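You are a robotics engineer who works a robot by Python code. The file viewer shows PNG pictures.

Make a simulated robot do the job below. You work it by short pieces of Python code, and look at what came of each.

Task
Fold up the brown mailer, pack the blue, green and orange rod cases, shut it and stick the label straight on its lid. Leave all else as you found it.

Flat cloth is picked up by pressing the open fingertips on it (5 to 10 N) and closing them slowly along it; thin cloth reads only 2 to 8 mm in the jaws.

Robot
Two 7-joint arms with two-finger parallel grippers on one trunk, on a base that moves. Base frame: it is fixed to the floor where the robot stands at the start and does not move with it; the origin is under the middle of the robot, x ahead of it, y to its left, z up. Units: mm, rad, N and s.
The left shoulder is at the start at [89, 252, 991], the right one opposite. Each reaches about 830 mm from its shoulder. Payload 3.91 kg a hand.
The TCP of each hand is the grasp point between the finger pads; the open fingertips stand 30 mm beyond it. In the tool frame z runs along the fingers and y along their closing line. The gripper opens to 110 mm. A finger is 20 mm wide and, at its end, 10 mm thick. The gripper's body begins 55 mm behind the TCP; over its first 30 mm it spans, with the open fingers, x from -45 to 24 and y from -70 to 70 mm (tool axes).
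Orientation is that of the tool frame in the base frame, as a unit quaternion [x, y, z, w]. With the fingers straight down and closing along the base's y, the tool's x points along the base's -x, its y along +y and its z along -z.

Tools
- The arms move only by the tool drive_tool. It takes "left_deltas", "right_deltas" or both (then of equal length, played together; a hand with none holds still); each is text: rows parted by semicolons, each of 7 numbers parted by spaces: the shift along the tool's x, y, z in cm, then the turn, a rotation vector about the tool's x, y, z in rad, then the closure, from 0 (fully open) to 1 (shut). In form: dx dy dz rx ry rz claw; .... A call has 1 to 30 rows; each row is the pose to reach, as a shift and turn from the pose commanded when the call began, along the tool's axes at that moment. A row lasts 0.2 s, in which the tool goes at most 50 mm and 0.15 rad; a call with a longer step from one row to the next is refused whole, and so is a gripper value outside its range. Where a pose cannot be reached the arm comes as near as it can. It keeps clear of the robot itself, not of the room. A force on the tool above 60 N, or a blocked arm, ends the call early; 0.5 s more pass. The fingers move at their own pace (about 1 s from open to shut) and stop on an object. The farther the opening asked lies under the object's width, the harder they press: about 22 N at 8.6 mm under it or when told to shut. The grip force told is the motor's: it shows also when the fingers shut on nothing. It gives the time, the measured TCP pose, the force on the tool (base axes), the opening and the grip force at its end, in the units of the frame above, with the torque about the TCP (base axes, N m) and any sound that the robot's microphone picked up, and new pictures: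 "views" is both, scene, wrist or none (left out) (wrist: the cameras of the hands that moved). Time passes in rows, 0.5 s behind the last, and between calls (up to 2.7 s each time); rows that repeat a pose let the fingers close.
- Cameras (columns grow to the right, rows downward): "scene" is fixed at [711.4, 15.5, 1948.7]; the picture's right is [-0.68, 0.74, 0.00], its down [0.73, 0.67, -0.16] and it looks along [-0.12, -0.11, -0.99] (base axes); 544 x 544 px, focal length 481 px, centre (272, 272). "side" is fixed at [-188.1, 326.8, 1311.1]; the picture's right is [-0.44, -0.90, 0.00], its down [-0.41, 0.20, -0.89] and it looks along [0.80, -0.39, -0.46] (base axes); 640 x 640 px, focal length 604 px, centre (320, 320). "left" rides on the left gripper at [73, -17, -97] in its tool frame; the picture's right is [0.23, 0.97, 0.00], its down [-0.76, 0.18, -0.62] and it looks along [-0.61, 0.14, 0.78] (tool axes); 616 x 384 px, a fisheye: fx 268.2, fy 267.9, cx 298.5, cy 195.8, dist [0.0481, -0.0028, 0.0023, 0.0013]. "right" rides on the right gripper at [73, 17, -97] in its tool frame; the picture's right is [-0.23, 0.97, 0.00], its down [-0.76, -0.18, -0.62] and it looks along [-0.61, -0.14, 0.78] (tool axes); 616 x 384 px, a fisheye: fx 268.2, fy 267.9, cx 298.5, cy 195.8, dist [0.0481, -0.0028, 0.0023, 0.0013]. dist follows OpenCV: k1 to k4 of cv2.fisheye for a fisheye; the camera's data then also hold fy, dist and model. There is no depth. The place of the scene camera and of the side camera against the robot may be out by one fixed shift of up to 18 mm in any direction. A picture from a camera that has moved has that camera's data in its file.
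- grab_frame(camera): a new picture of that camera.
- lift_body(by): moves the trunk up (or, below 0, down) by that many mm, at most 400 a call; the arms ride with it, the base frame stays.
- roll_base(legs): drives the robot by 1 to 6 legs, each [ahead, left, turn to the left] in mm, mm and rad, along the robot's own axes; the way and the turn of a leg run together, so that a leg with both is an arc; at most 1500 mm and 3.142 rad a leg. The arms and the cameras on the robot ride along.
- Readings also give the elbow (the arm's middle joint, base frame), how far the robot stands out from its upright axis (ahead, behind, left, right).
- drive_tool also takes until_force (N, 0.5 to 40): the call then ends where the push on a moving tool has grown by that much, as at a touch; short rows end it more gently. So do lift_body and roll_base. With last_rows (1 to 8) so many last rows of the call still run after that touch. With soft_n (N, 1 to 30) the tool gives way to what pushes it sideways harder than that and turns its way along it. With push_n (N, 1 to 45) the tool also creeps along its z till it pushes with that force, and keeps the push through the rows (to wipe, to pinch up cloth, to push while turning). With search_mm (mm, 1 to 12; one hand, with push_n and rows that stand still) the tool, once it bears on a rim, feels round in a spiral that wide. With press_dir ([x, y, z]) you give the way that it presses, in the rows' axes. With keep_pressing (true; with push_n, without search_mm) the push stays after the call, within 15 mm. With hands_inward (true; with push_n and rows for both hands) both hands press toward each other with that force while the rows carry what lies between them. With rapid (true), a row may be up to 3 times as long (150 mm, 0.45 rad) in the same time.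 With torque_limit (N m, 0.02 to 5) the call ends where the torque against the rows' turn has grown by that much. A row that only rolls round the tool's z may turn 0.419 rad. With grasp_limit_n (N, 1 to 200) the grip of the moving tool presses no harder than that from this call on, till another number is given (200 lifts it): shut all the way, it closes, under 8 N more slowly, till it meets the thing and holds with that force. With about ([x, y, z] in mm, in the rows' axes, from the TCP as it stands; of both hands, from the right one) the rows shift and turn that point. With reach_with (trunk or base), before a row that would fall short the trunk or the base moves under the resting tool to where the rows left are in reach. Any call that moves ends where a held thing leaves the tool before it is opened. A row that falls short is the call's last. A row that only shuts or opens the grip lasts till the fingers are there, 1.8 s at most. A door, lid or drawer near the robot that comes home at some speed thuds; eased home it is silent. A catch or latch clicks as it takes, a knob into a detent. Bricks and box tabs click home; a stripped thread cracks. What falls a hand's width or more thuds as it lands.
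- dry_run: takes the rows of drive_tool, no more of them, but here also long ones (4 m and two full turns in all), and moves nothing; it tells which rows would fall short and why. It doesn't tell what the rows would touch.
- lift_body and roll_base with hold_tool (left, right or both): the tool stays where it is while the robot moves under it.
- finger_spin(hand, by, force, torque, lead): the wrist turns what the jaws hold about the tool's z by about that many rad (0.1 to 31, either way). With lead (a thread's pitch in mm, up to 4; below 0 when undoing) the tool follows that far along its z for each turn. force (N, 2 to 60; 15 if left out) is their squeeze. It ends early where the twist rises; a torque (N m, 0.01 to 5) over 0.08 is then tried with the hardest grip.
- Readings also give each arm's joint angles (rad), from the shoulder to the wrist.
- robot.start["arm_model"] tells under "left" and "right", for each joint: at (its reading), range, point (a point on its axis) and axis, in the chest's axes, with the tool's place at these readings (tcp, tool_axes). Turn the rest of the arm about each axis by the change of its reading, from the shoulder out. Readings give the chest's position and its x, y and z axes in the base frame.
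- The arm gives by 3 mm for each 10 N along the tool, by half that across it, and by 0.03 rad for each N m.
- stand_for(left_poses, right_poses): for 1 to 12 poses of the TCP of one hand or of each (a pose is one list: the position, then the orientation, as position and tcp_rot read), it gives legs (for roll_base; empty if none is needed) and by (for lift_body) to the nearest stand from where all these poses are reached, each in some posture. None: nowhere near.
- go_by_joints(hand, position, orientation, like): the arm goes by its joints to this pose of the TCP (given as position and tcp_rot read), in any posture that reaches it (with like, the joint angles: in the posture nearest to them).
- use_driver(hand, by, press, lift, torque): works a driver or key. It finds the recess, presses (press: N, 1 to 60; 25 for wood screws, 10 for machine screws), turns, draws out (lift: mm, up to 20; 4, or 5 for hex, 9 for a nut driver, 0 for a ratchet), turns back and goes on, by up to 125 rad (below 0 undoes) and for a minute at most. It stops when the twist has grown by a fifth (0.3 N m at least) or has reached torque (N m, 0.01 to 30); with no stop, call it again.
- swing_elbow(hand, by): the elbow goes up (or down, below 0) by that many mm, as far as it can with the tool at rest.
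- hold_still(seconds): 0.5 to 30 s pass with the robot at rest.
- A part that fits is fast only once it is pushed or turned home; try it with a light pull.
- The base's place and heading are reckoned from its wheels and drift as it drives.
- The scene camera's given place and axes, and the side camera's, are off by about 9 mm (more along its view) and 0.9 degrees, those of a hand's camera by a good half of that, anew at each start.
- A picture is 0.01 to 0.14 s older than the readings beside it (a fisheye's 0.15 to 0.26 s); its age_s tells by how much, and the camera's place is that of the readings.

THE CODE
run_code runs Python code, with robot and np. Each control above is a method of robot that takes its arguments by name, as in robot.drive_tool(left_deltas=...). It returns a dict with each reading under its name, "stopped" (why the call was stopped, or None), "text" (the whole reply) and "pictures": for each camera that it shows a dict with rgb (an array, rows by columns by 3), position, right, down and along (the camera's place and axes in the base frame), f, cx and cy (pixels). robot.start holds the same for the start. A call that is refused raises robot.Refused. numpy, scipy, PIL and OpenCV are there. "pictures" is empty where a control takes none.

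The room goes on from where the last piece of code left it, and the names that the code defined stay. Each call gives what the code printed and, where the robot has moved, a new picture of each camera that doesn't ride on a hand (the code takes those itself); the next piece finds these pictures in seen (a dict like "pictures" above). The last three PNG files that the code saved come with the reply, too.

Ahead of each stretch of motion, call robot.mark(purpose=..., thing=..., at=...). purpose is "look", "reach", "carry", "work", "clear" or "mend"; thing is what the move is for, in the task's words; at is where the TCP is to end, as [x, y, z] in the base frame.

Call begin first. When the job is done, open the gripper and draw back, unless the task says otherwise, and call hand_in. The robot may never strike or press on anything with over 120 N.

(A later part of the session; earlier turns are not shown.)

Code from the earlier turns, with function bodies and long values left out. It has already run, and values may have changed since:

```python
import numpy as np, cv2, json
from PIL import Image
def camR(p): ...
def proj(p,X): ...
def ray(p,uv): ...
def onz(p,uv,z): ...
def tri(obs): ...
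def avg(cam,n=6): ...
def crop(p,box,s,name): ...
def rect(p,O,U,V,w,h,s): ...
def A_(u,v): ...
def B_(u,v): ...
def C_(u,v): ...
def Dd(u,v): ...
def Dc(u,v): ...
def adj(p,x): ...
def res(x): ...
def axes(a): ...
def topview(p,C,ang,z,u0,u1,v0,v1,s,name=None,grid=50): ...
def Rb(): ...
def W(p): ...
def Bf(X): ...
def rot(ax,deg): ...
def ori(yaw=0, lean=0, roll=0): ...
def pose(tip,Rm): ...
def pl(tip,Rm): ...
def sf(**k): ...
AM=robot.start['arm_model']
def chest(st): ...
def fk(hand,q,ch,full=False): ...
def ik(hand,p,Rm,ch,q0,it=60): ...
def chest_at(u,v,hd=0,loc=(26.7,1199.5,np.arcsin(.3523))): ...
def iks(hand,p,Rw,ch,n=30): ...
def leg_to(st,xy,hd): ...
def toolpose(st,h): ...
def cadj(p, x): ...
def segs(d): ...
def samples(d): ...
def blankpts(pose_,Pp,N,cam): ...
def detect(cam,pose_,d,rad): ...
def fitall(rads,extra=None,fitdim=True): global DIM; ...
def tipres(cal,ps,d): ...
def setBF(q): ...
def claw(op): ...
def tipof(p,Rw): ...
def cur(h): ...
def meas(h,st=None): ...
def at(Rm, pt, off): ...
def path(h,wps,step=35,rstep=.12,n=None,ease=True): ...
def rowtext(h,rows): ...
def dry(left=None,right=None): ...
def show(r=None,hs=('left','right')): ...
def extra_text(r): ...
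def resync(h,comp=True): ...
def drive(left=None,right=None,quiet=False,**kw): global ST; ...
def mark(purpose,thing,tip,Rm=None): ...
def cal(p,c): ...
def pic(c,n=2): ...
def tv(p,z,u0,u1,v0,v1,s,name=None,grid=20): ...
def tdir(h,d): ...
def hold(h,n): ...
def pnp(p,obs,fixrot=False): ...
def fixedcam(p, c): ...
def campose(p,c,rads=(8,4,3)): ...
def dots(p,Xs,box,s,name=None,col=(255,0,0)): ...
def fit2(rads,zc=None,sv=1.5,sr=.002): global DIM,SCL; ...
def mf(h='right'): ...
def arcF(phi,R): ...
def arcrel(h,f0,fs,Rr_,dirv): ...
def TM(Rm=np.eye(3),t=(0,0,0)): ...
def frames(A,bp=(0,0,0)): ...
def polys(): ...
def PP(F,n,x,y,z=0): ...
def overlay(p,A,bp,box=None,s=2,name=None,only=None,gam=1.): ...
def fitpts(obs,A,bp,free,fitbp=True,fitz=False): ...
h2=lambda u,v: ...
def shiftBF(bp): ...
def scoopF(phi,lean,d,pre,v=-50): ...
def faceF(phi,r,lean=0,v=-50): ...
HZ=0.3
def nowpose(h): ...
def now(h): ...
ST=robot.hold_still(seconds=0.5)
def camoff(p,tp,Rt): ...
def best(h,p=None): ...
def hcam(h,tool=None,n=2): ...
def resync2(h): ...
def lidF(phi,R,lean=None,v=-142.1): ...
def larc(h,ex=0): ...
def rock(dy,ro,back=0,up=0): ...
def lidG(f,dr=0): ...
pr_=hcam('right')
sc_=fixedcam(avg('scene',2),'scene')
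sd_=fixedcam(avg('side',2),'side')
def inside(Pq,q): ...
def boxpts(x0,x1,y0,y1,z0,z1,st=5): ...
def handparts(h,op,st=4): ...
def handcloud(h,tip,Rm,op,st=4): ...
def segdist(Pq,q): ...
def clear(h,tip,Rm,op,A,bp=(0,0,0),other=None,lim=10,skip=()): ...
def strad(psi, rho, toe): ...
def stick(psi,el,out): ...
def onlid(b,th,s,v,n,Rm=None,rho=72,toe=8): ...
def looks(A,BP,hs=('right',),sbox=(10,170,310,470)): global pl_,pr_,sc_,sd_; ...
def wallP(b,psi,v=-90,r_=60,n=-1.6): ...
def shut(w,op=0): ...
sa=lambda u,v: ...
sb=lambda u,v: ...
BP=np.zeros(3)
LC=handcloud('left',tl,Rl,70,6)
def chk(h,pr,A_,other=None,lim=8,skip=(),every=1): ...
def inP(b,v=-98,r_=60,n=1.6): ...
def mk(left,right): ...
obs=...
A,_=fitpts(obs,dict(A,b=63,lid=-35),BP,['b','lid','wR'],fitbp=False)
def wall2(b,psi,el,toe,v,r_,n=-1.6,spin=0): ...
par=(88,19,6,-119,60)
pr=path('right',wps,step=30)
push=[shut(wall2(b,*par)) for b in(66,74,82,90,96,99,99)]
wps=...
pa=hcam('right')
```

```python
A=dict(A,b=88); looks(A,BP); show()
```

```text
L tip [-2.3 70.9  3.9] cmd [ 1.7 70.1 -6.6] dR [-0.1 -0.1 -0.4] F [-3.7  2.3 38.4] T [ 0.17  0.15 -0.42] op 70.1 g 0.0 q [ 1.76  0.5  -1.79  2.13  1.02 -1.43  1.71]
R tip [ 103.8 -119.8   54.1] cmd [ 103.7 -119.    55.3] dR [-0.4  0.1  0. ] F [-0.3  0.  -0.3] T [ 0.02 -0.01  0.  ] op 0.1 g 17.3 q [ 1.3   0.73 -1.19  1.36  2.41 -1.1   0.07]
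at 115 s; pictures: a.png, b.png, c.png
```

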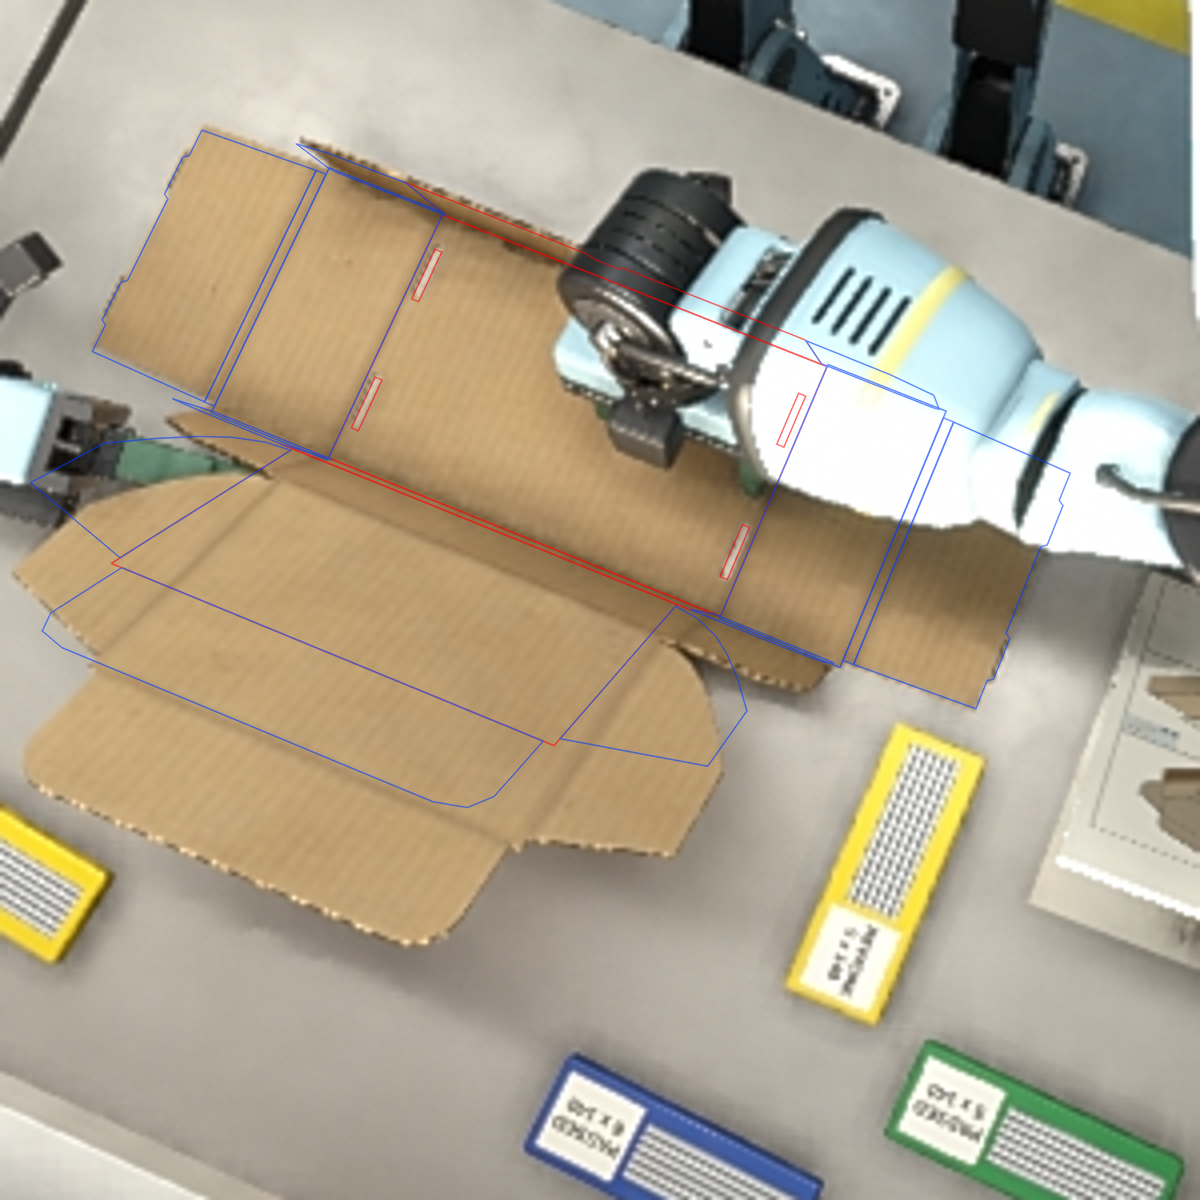

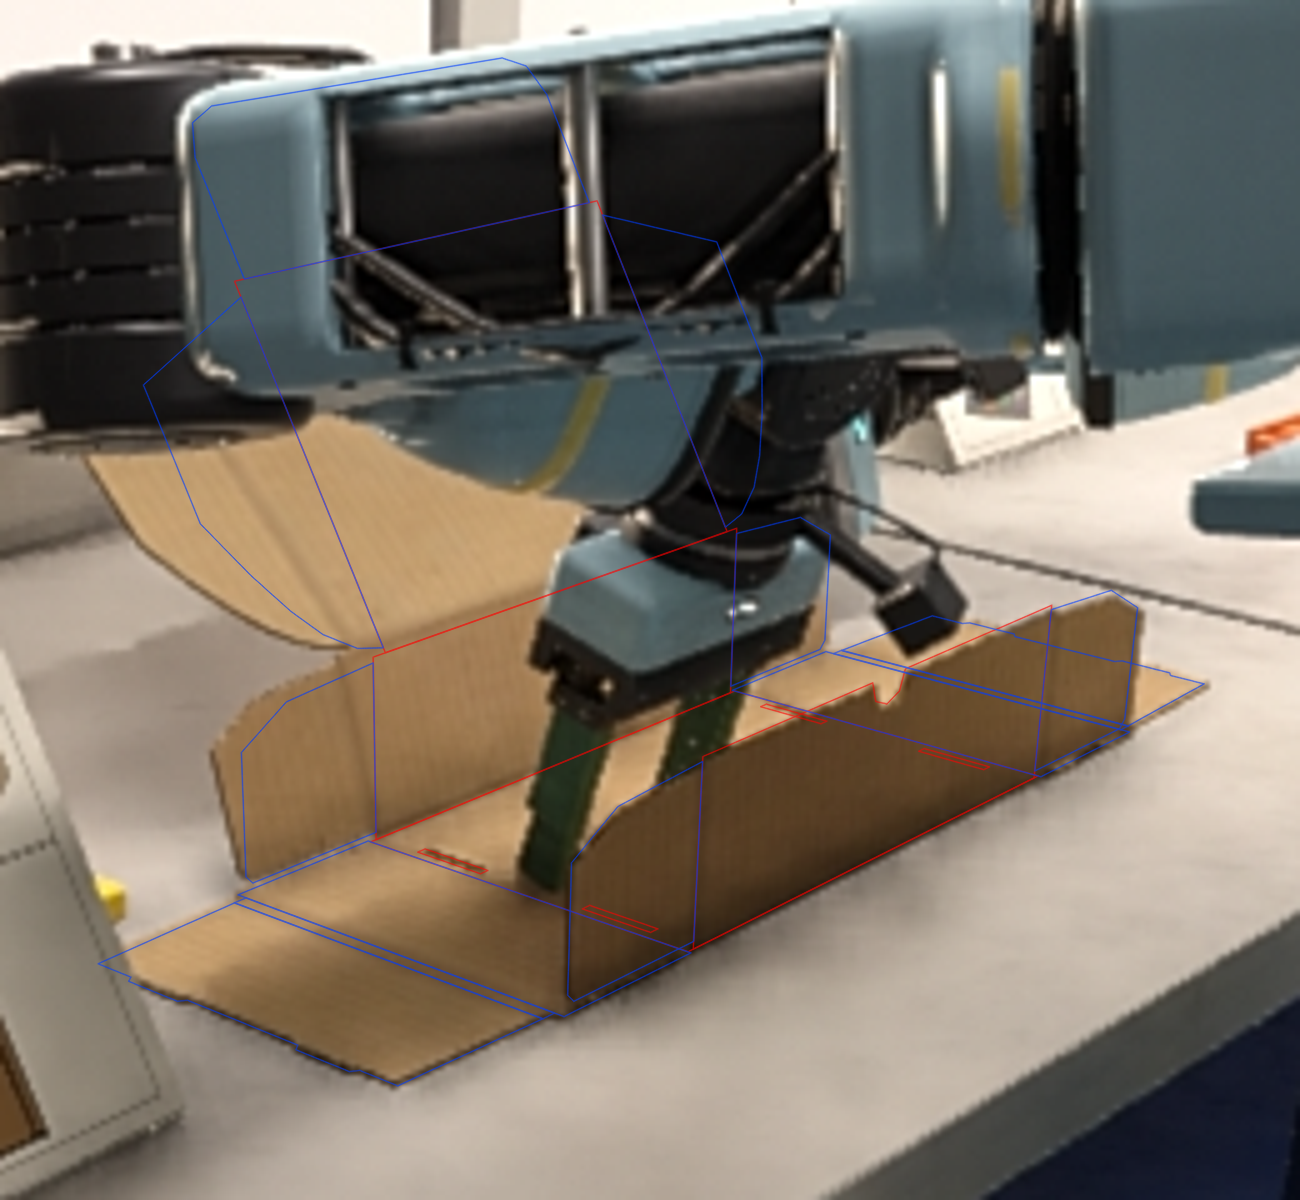

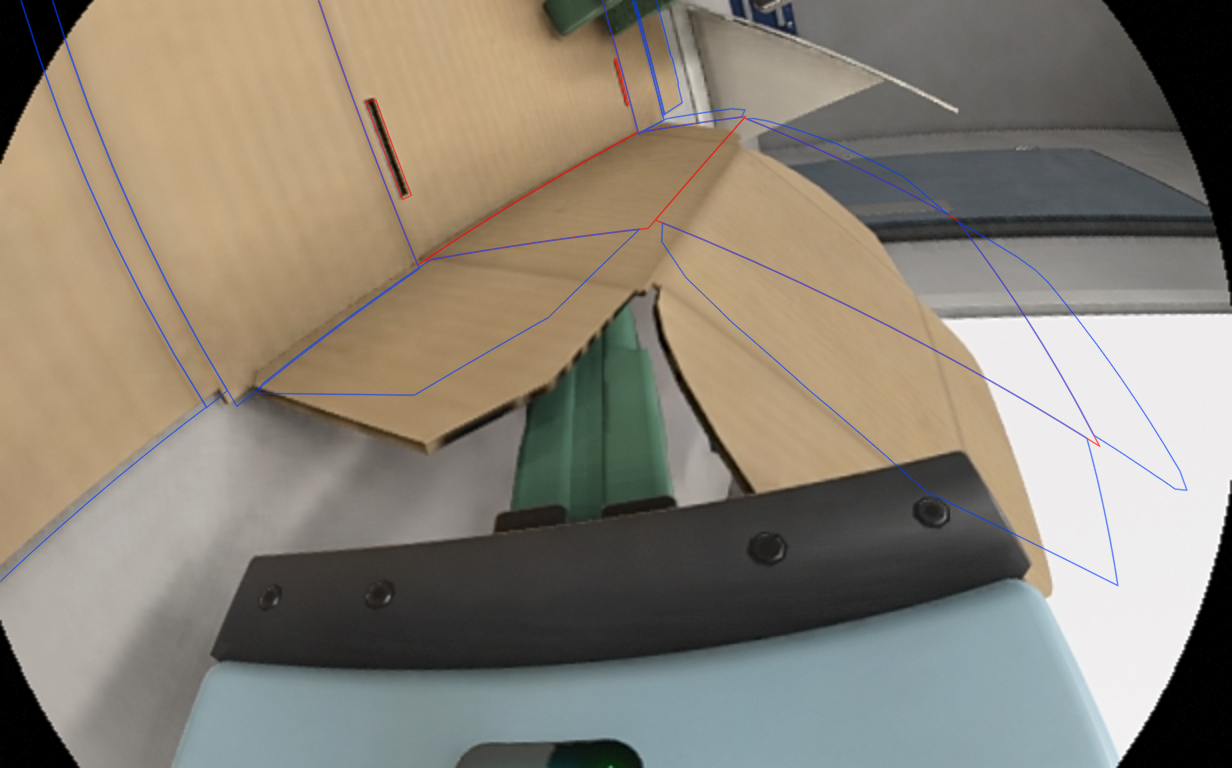

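```python
obs=[(sc_,'lid',(148.8,110),sa(515,849)),(sc_,'lid',(148.8,-110),sa(90,665)),(sc_,'wL',(63.5,-119.5),sa(674,854)),(sc_,'wR',(63.5,119.5),sa(14,575)),(sc_,'b',(73.3,-113),sa(272,477)),(sc_,'b',(73.3,113),sa(665,643)),(sd_,'ebL',(72.5,-55),sb(212,748)),(pr_,'ebR',(72.5,55),h2(428,447)),(pr_,'b',(73.3,-110),h2(656,287))]
A,_=fitpts(obs,dict(A,b=73,lid=-30),BP,['b','lid','wR','ebR'],fitbp=False)
overlay(pa,dict(A,b=97),BP,name='a.png');
```

```text
bp [0. 0. 0.] dz -0.0 {'b': 72.9, 'lid': -29.5, 'wR': 2.1, 'ebR': 3.1} res [ 2.3 -0.3  0.4  0.8  1.1 -0.1 -0.4  0.   0.5  0.9  0.8 -0.5  0.2  0.2
  3.8 -0.7  1.7 -0. ]
at 115 s; pictures: a.png
```

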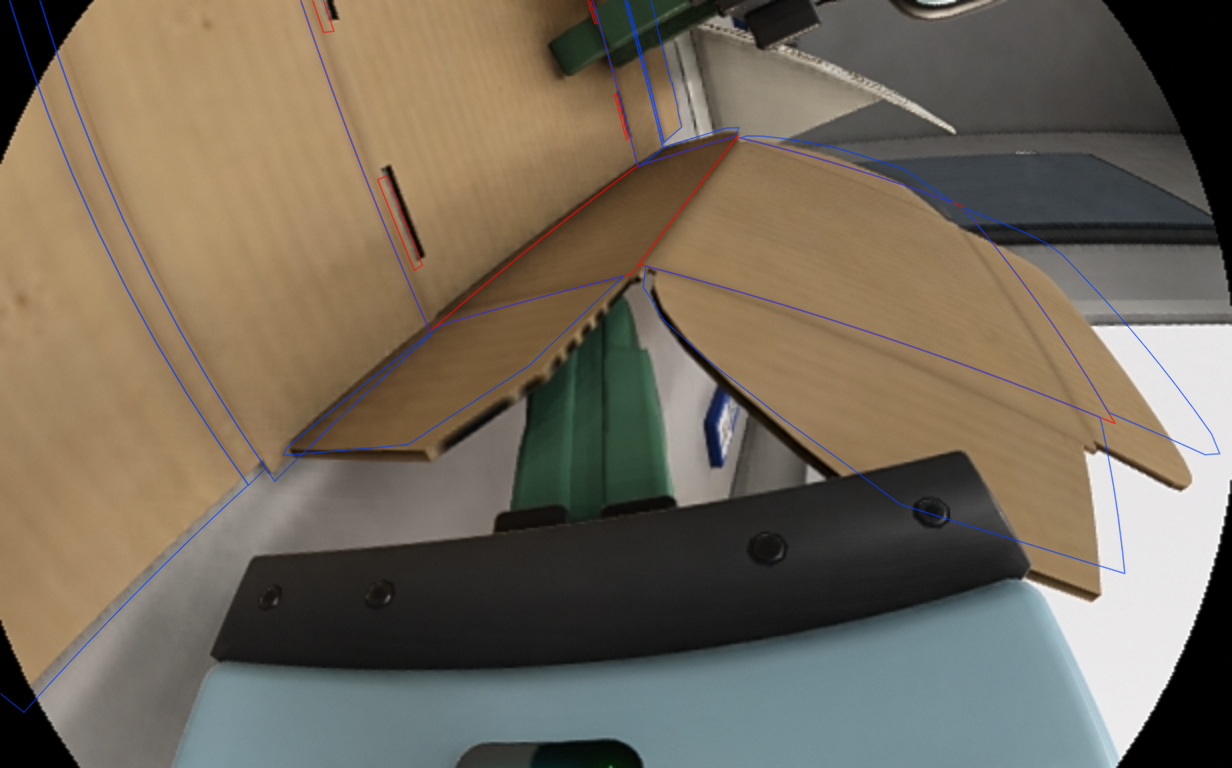

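```python
for b in(105,117): print(b,clear('right',*wall2(b,*par)[:2],0,dict(A,b=b-4),BP,LC,lim=7))
drive(right=[shut(wall2(b,*par)) for b in(84,94,103,110,115,117,117,117,117)]); mf(); pa=hcam('right')
drive(right=[shut(wall2(b,*par)) for b in(112,103,93,84,76,72,72)],quiet=True)
```

```text
105 {'fin+/b': 0.7, 'fin+/lid': 6.8, 'fin+/ebR': 0.0, 'fin+/wR': 0.9, 'fin-/b': 3.0, 'fin-/ebR': 0.0, 'body/wR': 4.6}
117 {'fin+/b': 2.6, 'fin+/ebR': 0.4, 'fin+/wR': 3.4, 'fin-/b': 3.0, 'fin-/ebR': 0.0, 'body/wR': 6.5}
  >> right joints allow a turn about the tool's z of: [3.142, -3.316]
L tip [-2.3 71.1  3.9] cmd [ 1.7 70.1 -6.6] dR [-0.1  0.  -0.4] F [-4.5  1.9 37.5] T [ 0.17  0.16 -0.4 ] op 70.1 g 0.0 q [ 1.76  0.5  -1.79  2.13  1.02 -1.43  1.71]
R tip [  63.3 -119.3   60. ] cmd [  62.1 -119.    60.4] dR [-0.3 -0.  -0.2] F [ 3.8  0.9 -0.1] T [-0.04 -0.06 -0.09] op 0.1 g 17.3 q [ 1.25  0.84 -1.2   1.57  2.41 -0.99  0.11]
mean F [2.62 0.82 0.03]
  >> right joints allow a turn about the tool's z of: [3.142, -3.316]
at 118 s; pictures: scene, side
```

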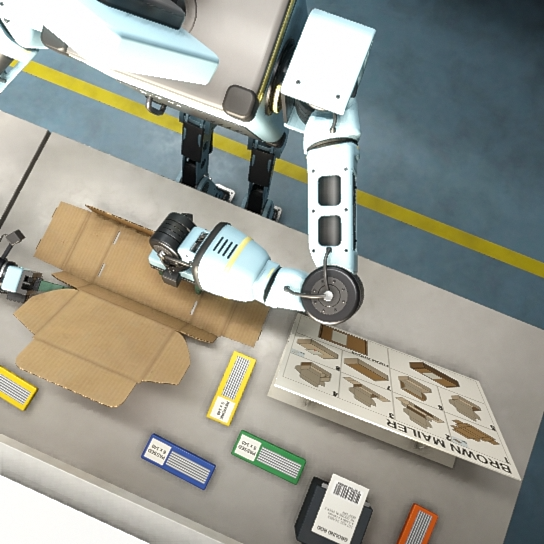

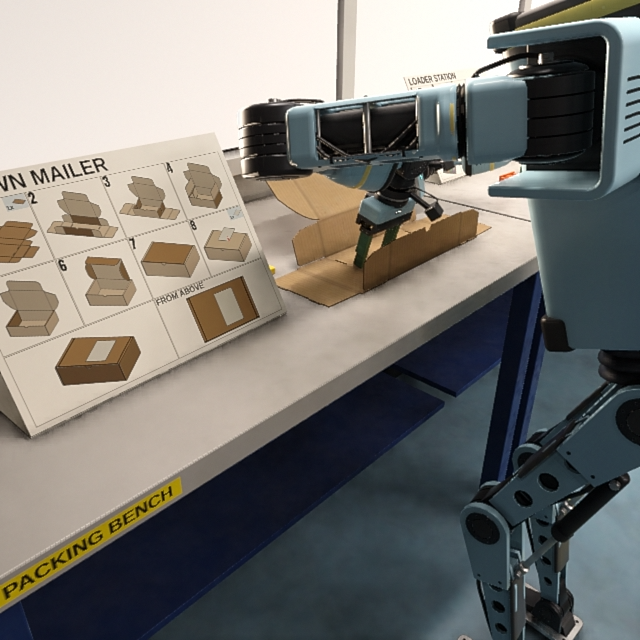

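```python
A=dict(A,b=86); looks(A,BP); Image.fromarray(np.vstack([overlay(pa,dict(A,b=112),BP),overlay(pr_,A,BP)])).save('c.png')
```

```text
at 118 s; pictures: a.png, b.png, c.png
```

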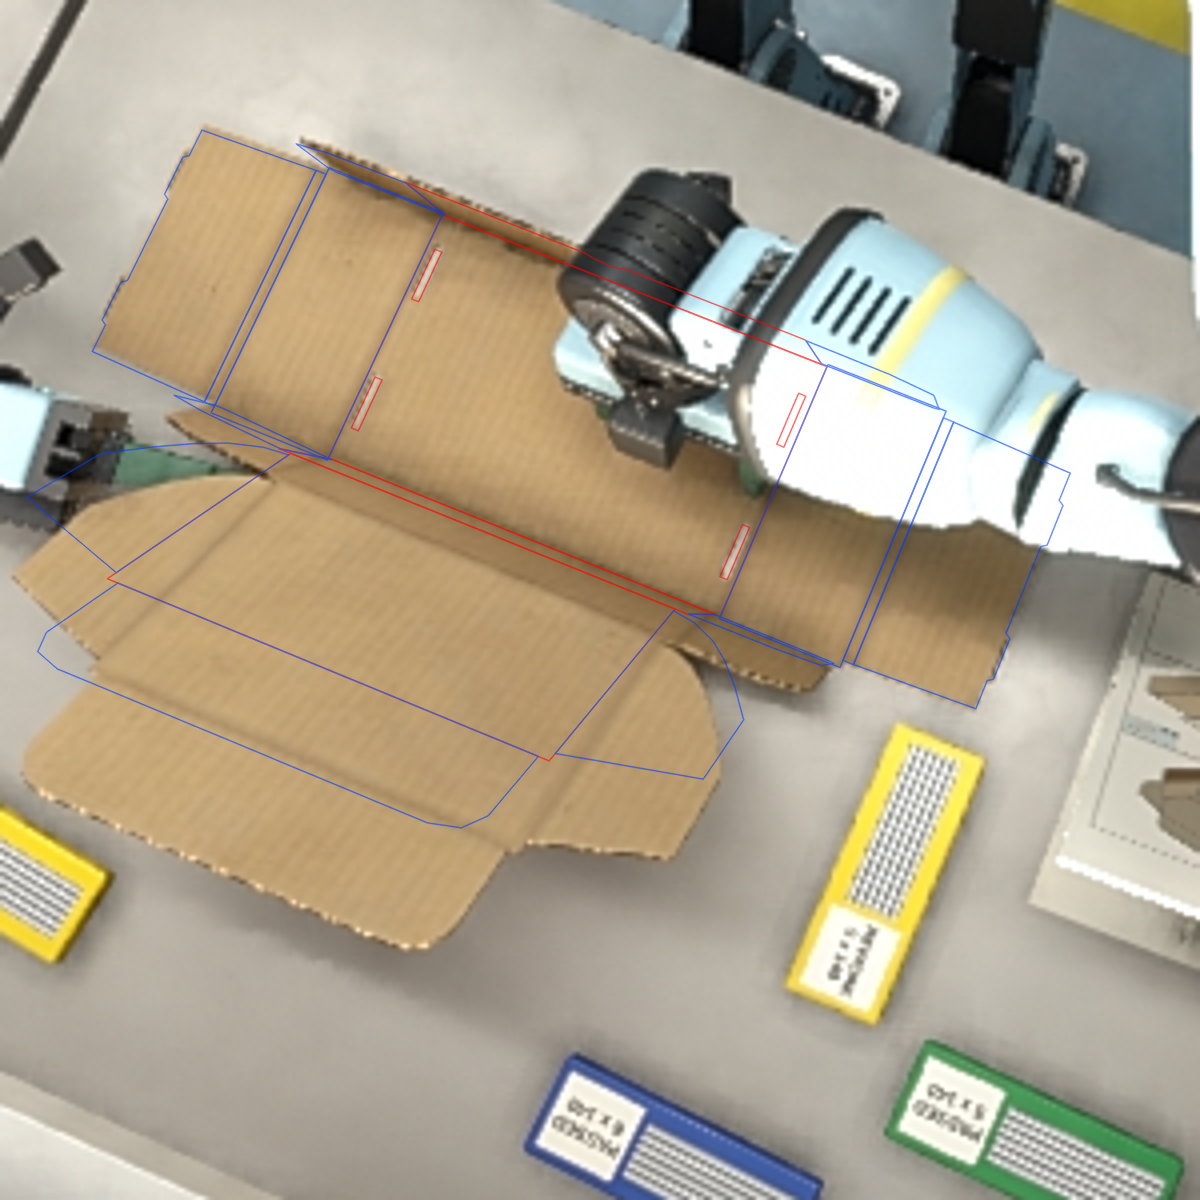

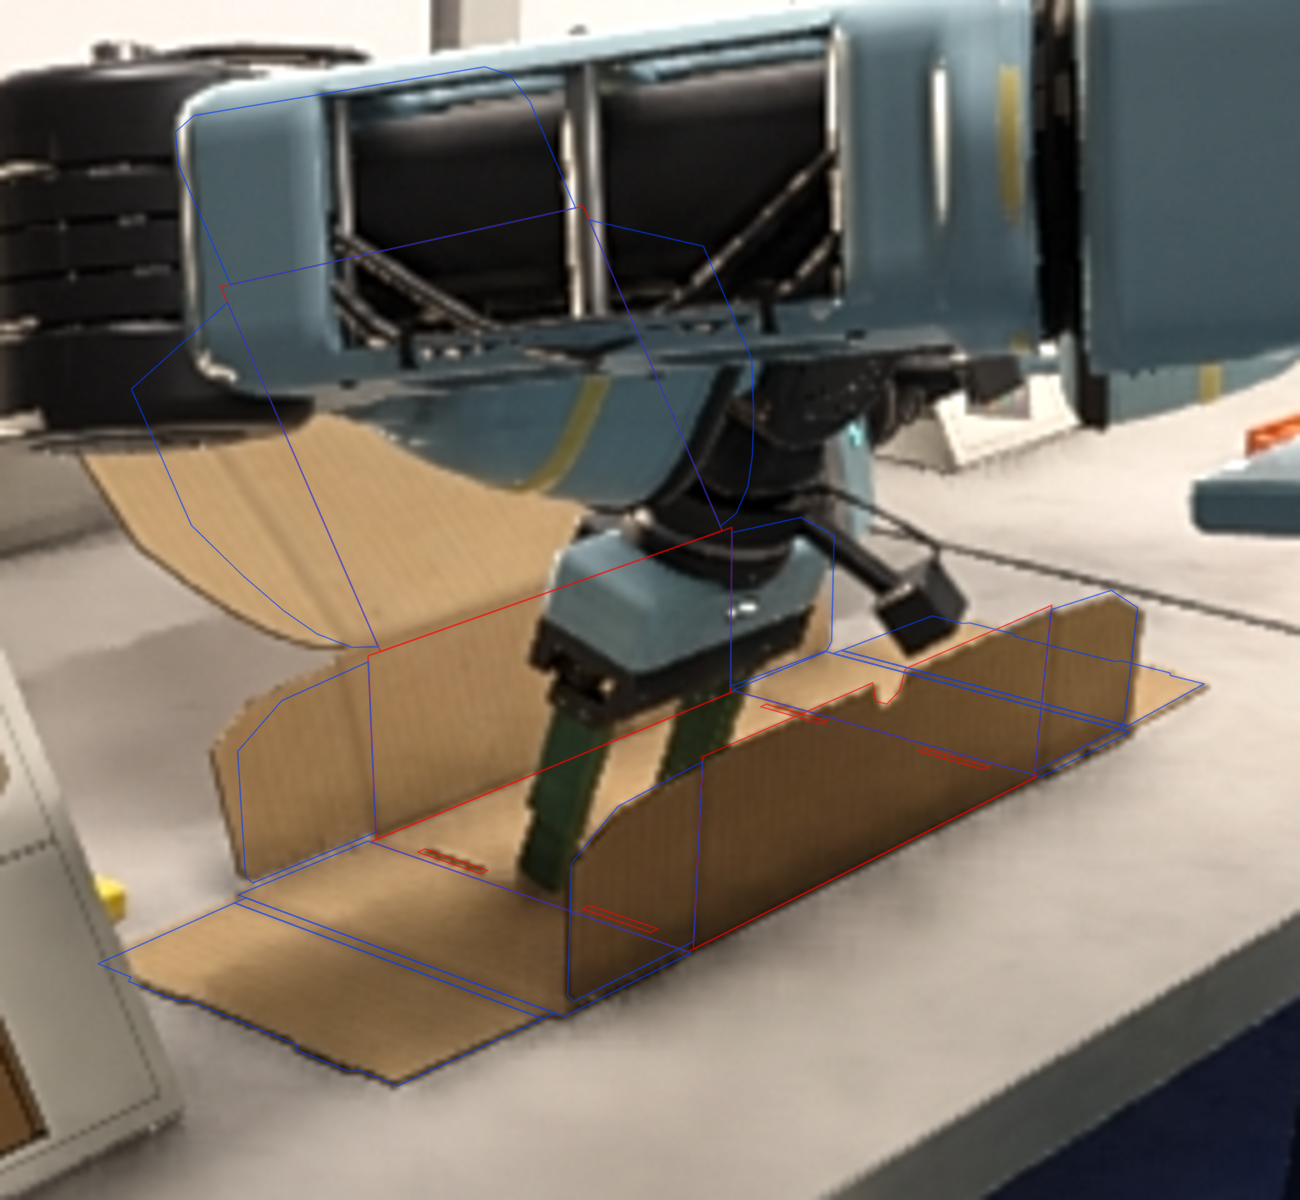

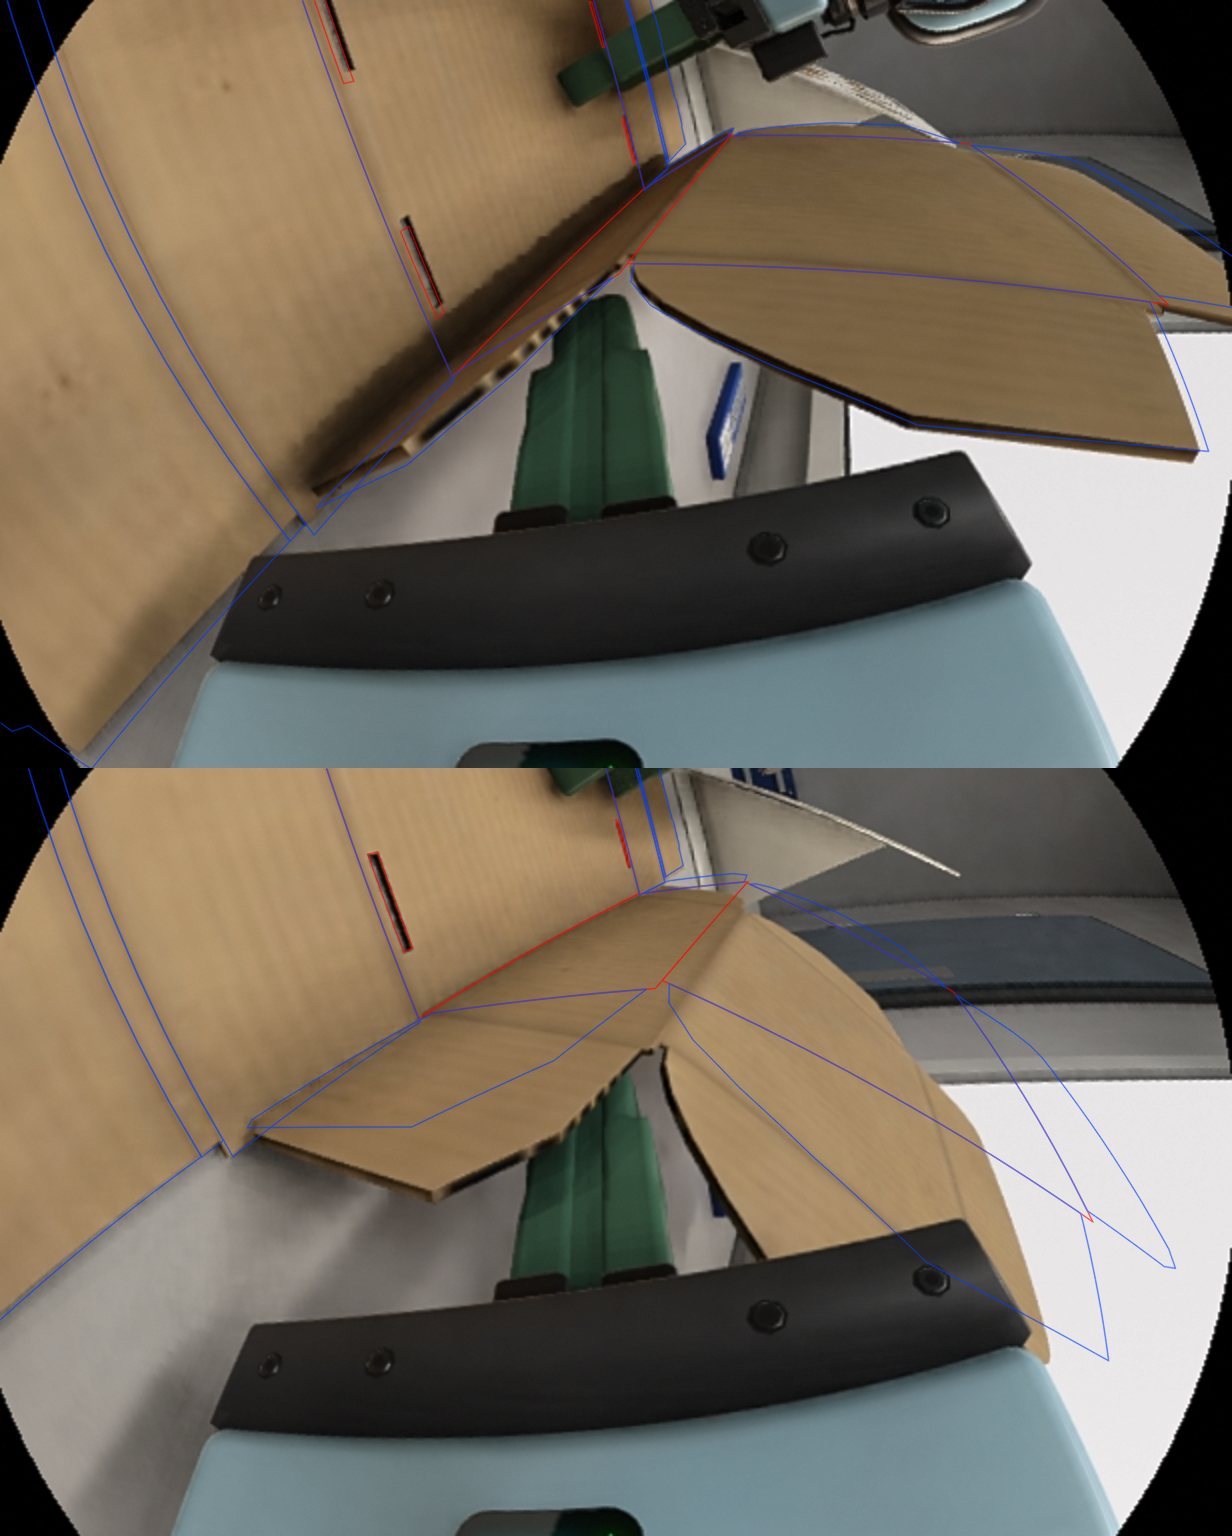

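```python
A['b']=72
looks(A,BP,('right','left'))
print(ST['text'])
```

```text
clock: 118.3
left_position: [712.3, -245.7, 893.8]
left_tcp_rot: [-0.189, 0.973, 0.025, 0.132]
left_force: [-4.1, 0.4, 36.9]
left_still pressing with: 36
left_ft_torque: [0.09, 0.18, -0.4]
left_opening: 70.1
left_gripper_force: 0.1
left_joint angles: [1.759, 0.503, -1.789, 2.129, 1.016, -1.431, 1.709]
left_elbow: [554.0, 15.3, 1137.9]
right_position: [908.0, -403.9, 922.1]
right_tcp_rot: [-0.176, 0.795, 0.557, -0.166]
right_force: [0.8, 0.9, 0.4]
right_ft_torque: [-0.01, -0.01, 0.02]
right_opening: 0.1
right_gripper_force: 17.2
right_joint angles: [1.304, 0.723, -1.201, 1.337, 2.423, -1.101, 0.054]
right_elbow: [798.3, -788.7, 1049.1]
right joints allow a turn about the tool's z of: [3.142, -3.316]
trunk travel left (down, up): [-451.0, 63.0]
robot x, y, heading: [381.3, -471.9, 0.388]
stands out: [580.0, 280.0, 452.0, 527.0]
chest position: [403.6, -463.7, 1200.5]
chest axes: [[0.8687, 0.3544, -0.3461], [-0.3777, 0.9259, 0.0002], [0.3205, 0.1305, 0.9382]]
at 118 s; pictures: a.png, b.png, c.png
```

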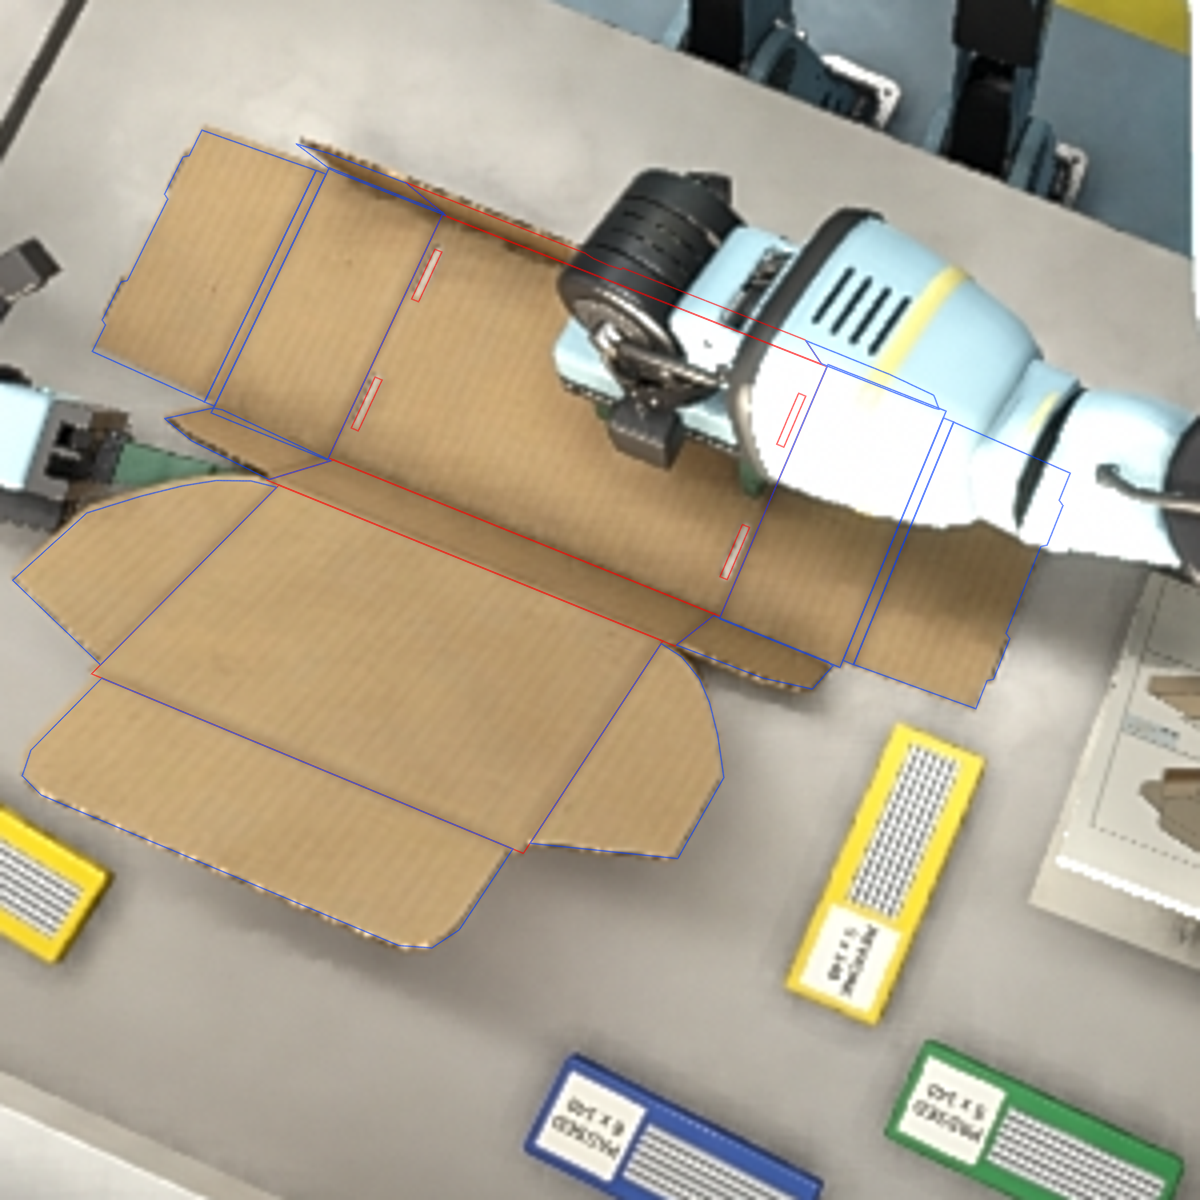

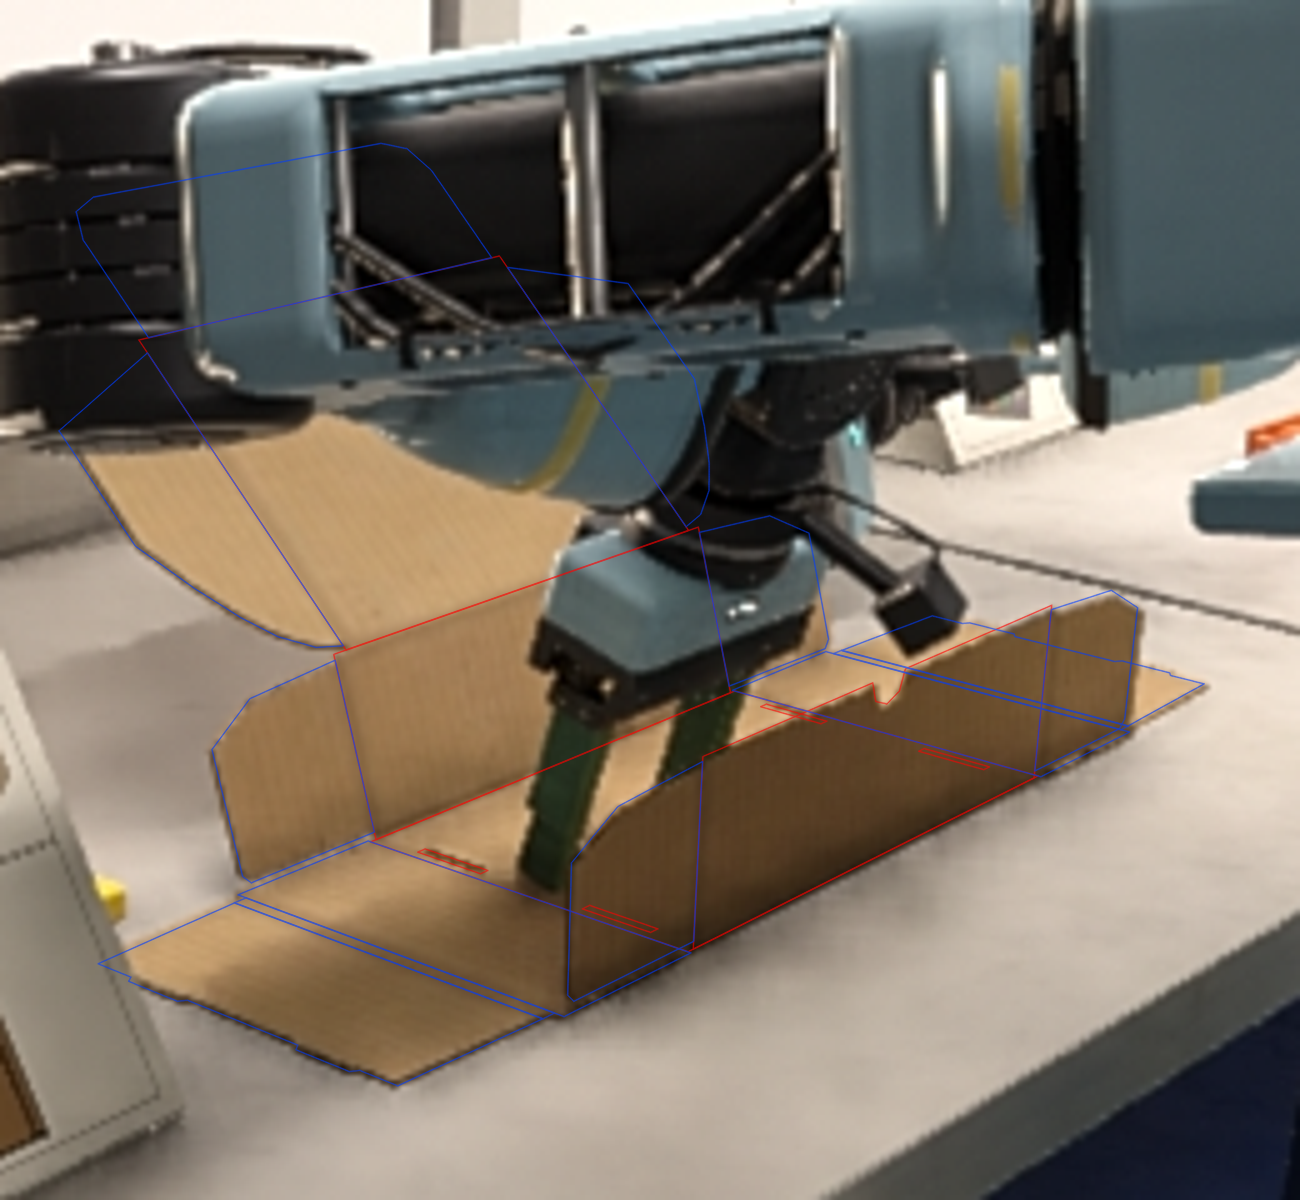

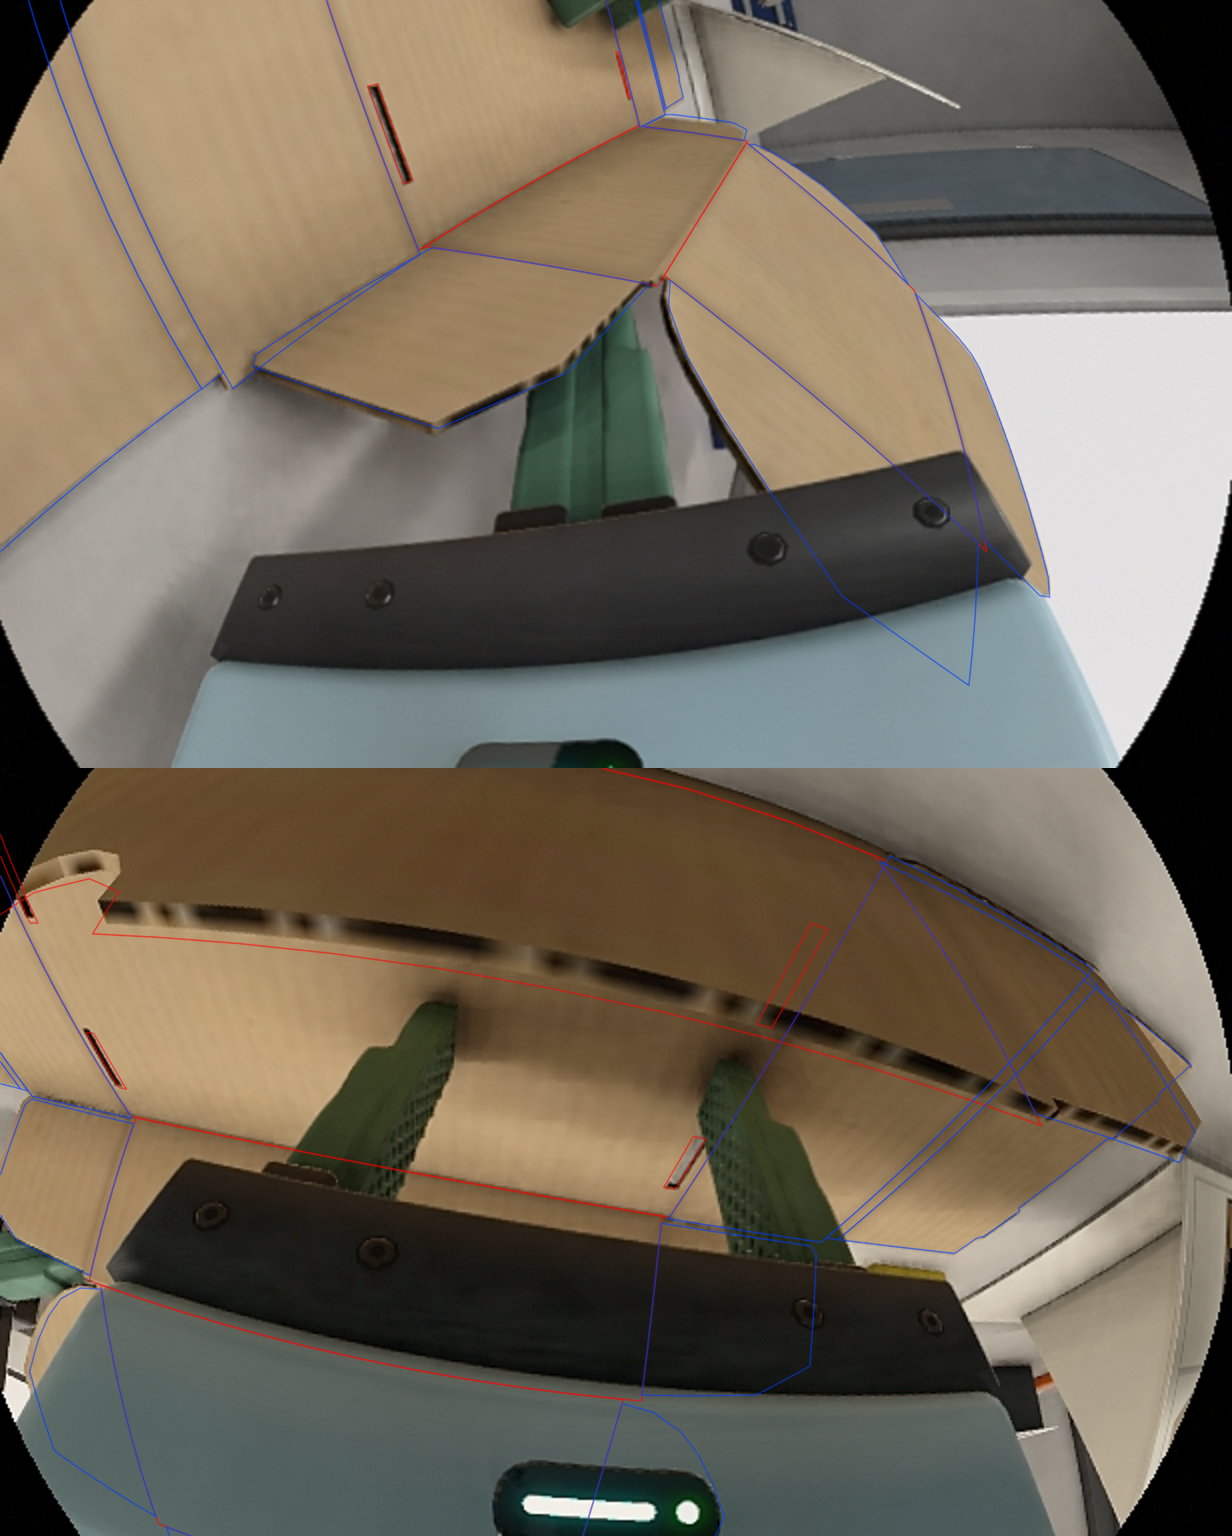

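```python
LC=handcloud('left',*meas('left'),70)
def wallrow(b):
    psi=max(88,b-8); el=np.interp(b,[72,134],[19,19]); return wall2(b,psi,el,6,-119,60)
for b in [72,85,100,115,125,134]:
    t,Rm,_=wallrow(b); A2=dict(A,b=b,ebR=0)
    q,e1,e2=ik('right',*pose(t,Rm),chest(ST),ST['right_joint angles'])
    print(b,t.round(1),clear('right',t,Rm,0,A2,BP,LC,8),q.round(2),round(e1,1),'| L',clear('left',*meas('left'),70,A2,BP,None,8,skip=('base',)))
print(np.round(AM['right']['range'],2)); print(np.round(AM['left']['range'],2)); print(HZ)
```

```text
72 [ 107.9 -119.    53.1] {'fin+/b': 0.2, 'fin+/ebR': 0.2, 'fin+/wR': 3.5, 'fin-/b': 4.1, 'fin-/ebR': 2.1} [ 1.08  0.61 -0.79  1.35  2.1  -1.26  0.21] 0.0 | L {'fin+/bench': 2.2, 'fin+/sL': 4.2, 'fin-/bench': 2.3}
85 [  93.4 -119.    59. ] {'fin+/b': 0.2, 'fin+/lid': 7.5, 'fin+/ebR': 0.3, 'fin+/wR': 2.7, 'fin-/b': 3.1, 'fin-/ebR': 0.7, 'body/wR': 2.3} [ 1.06  0.65 -0.79  1.43  2.11 -1.23  0.24] 0.0 | L {'fin+/bench': 2.2, 'fin+/sL': 4.2, 'fin-/bench': 2.3}
100 [  78.3 -119.    61.6] {'fin+/b': 2.6, 'fin+/lid': 7.5, 'fin+/ebR': 1.5, 'fin+/wR': 1.7, 'fin-/b': 3.4, 'fin-/ebR': 0.2, 'body/wR': 4.2} [ 1.02  0.71 -0.8   1.54  2.11 -1.16  0.21] 0.0 | L {'fin+/bench': 2.2, 'fin+/sL': 4.2, 'fin-/bench': 2.3}
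115 [  62.4 -119.    60.1] {'fin+/b': 2.6, 'fin+/lid': 7.5, 'fin+/ebR': 1.5, 'fin+/wR': 1.7, 'fin-/b': 3.4, 'fin-/ebR': 0.2, 'body/wR': 4.2} [ 0.96  0.79 -0.8   1.69  2.08 -1.01  0.01] 0.0 | L {'fin+/bench': 2.2, 'fin+/sL': 4.2, 'fin-/bench': 2.3}
125 [  52.2 -119.    56.7] {'fin+/b': 2.6, 'fin+/lid': 7.5, 'fin+/ebR': 1.5, 'fin+/wR': 1.7, 'fin-/b': 3.4, 'fin-/ebR': 0.2, 'body/wR': 4.2} [ 0.9   0.83 -0.8   1.77  2.05 -0.9  -0.14] 0.0 | L {'fin+/bench': 2.2, 'fin+/sL': 4.2, 'fin-/bench': 2.3}
134 [  43.7 -119.    52.3] {'fin+/b': 2.6, 'fin+/lid': 7.5, 'fin+/ebR': 1.5, 'fin+/wR': 1.7, 'fin-/b': 3.4, 'fin-/ebR': 0.2, 'body/wR': 4.2} [ 0.84  0.86 -0.78  1.84  2.03 -0.82 -0.28] 0.0 | L {'fin+/bench': 2.2, 'fin+/sL': 4.2, 'fin-/bench': 2.3, 'motor/lid': 0.0, 'collar/lid': 0.0, 'wrist/lid': 0.0, 'wrist/tf': 0.0, 'wrist/wL': 6.3}
[[-1.15  2.97]
 [-0.4   2.57]
 [-2.57  2.57]
 [ 0.03  2.51]
 [-2.86  2.86]
 [-2.01  2.01]
 [-3.    3.  ]]
[[-1.15  2.97]
 [-0.4   2.57]
 [-2.57  2.57]
 [ 0.03  2.51]
 [-2.86  2.86]
 [-2.01  2.01]
 [-3.    3.  ]]
0.3
at 118 s; pictures: none, as the robot has not moved
```

```python
def wallrow(b): return wall2(b,np.interp(b,[72,134],[88,100]),19,6,-119,60)
for b in [100,120,134]:
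    t,Rm,_=wallrow(b); print(b,t.round(1),clear('right',t,Rm,0,dict(A,b=b,ebR=0),BP,LC,8))
t_end,R_end,_=wall2(80,88,22,8,-168,46,n=-4)
wps=[wallrow(b) for b in (85,100,115,125,134)]
rows=path('right',wps,step=11)
mark('work','mailer back wall',*wps[-1][:2])
drive(right=rows+[rows[-1]]*2); mf('right')
Aob=dict(A,b=134); looks(Aob,BP,('right',))
```

```text
100 [  78.1 -119.    61.6] {'fin+/b': 2.3, 'fin+/lid': 7.4, 'fin+/ebR': 1.3, 'fin+/wR': 1.8, 'fin-/b': 3.3, 'fin-/ebR': 0.2, 'body/wR': 3.8}
120 [  58.6 -119.    59.4] {'fin+/b': 4.9, 'fin+/ebR': 3.9, 'fin+/wR': 6.8, 'fin-/b': 4.9, 'fin-/ebR': 0.2, 'body/wR': 6.6}
134 [  45.3 -119.    53.8] {'fin+/b': 6.2, 'fin+/ebR': 5.5, 'fin-/b': 5.4, 'fin-/ebR': 0.2}
  >> right joints allow a turn about the tool's z of: [3.316, -3.142]
L tip [-0.4 70.   4.3] cmd [ 1.7 70.1 -6.6] dR [-0.1  0.  -0.3] F [-5.3  1.4 38.7] T [ 0.21  0.2  -0.29] op 70.0 g 0.0 q [ 1.76  0.5  -1.79  2.13  1.02 -1.43  1.71]
R tip [  47.6 -119.2   54.1] cmd [  45.3 -119.    53.8] dR [-0.2 -0.4 -0. ] F [ 4.8  2.  -0.4] T [ 0.05 -0.13 -0.13] op 0.1 g 17.4 q [ 1.19  0.9  -1.18  1.7   2.36 -0.86 -0.06]
mean F [4.64 1.97 0.11]
at 121 s; pictures: scene, side, a.png, b.png, c.png
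```

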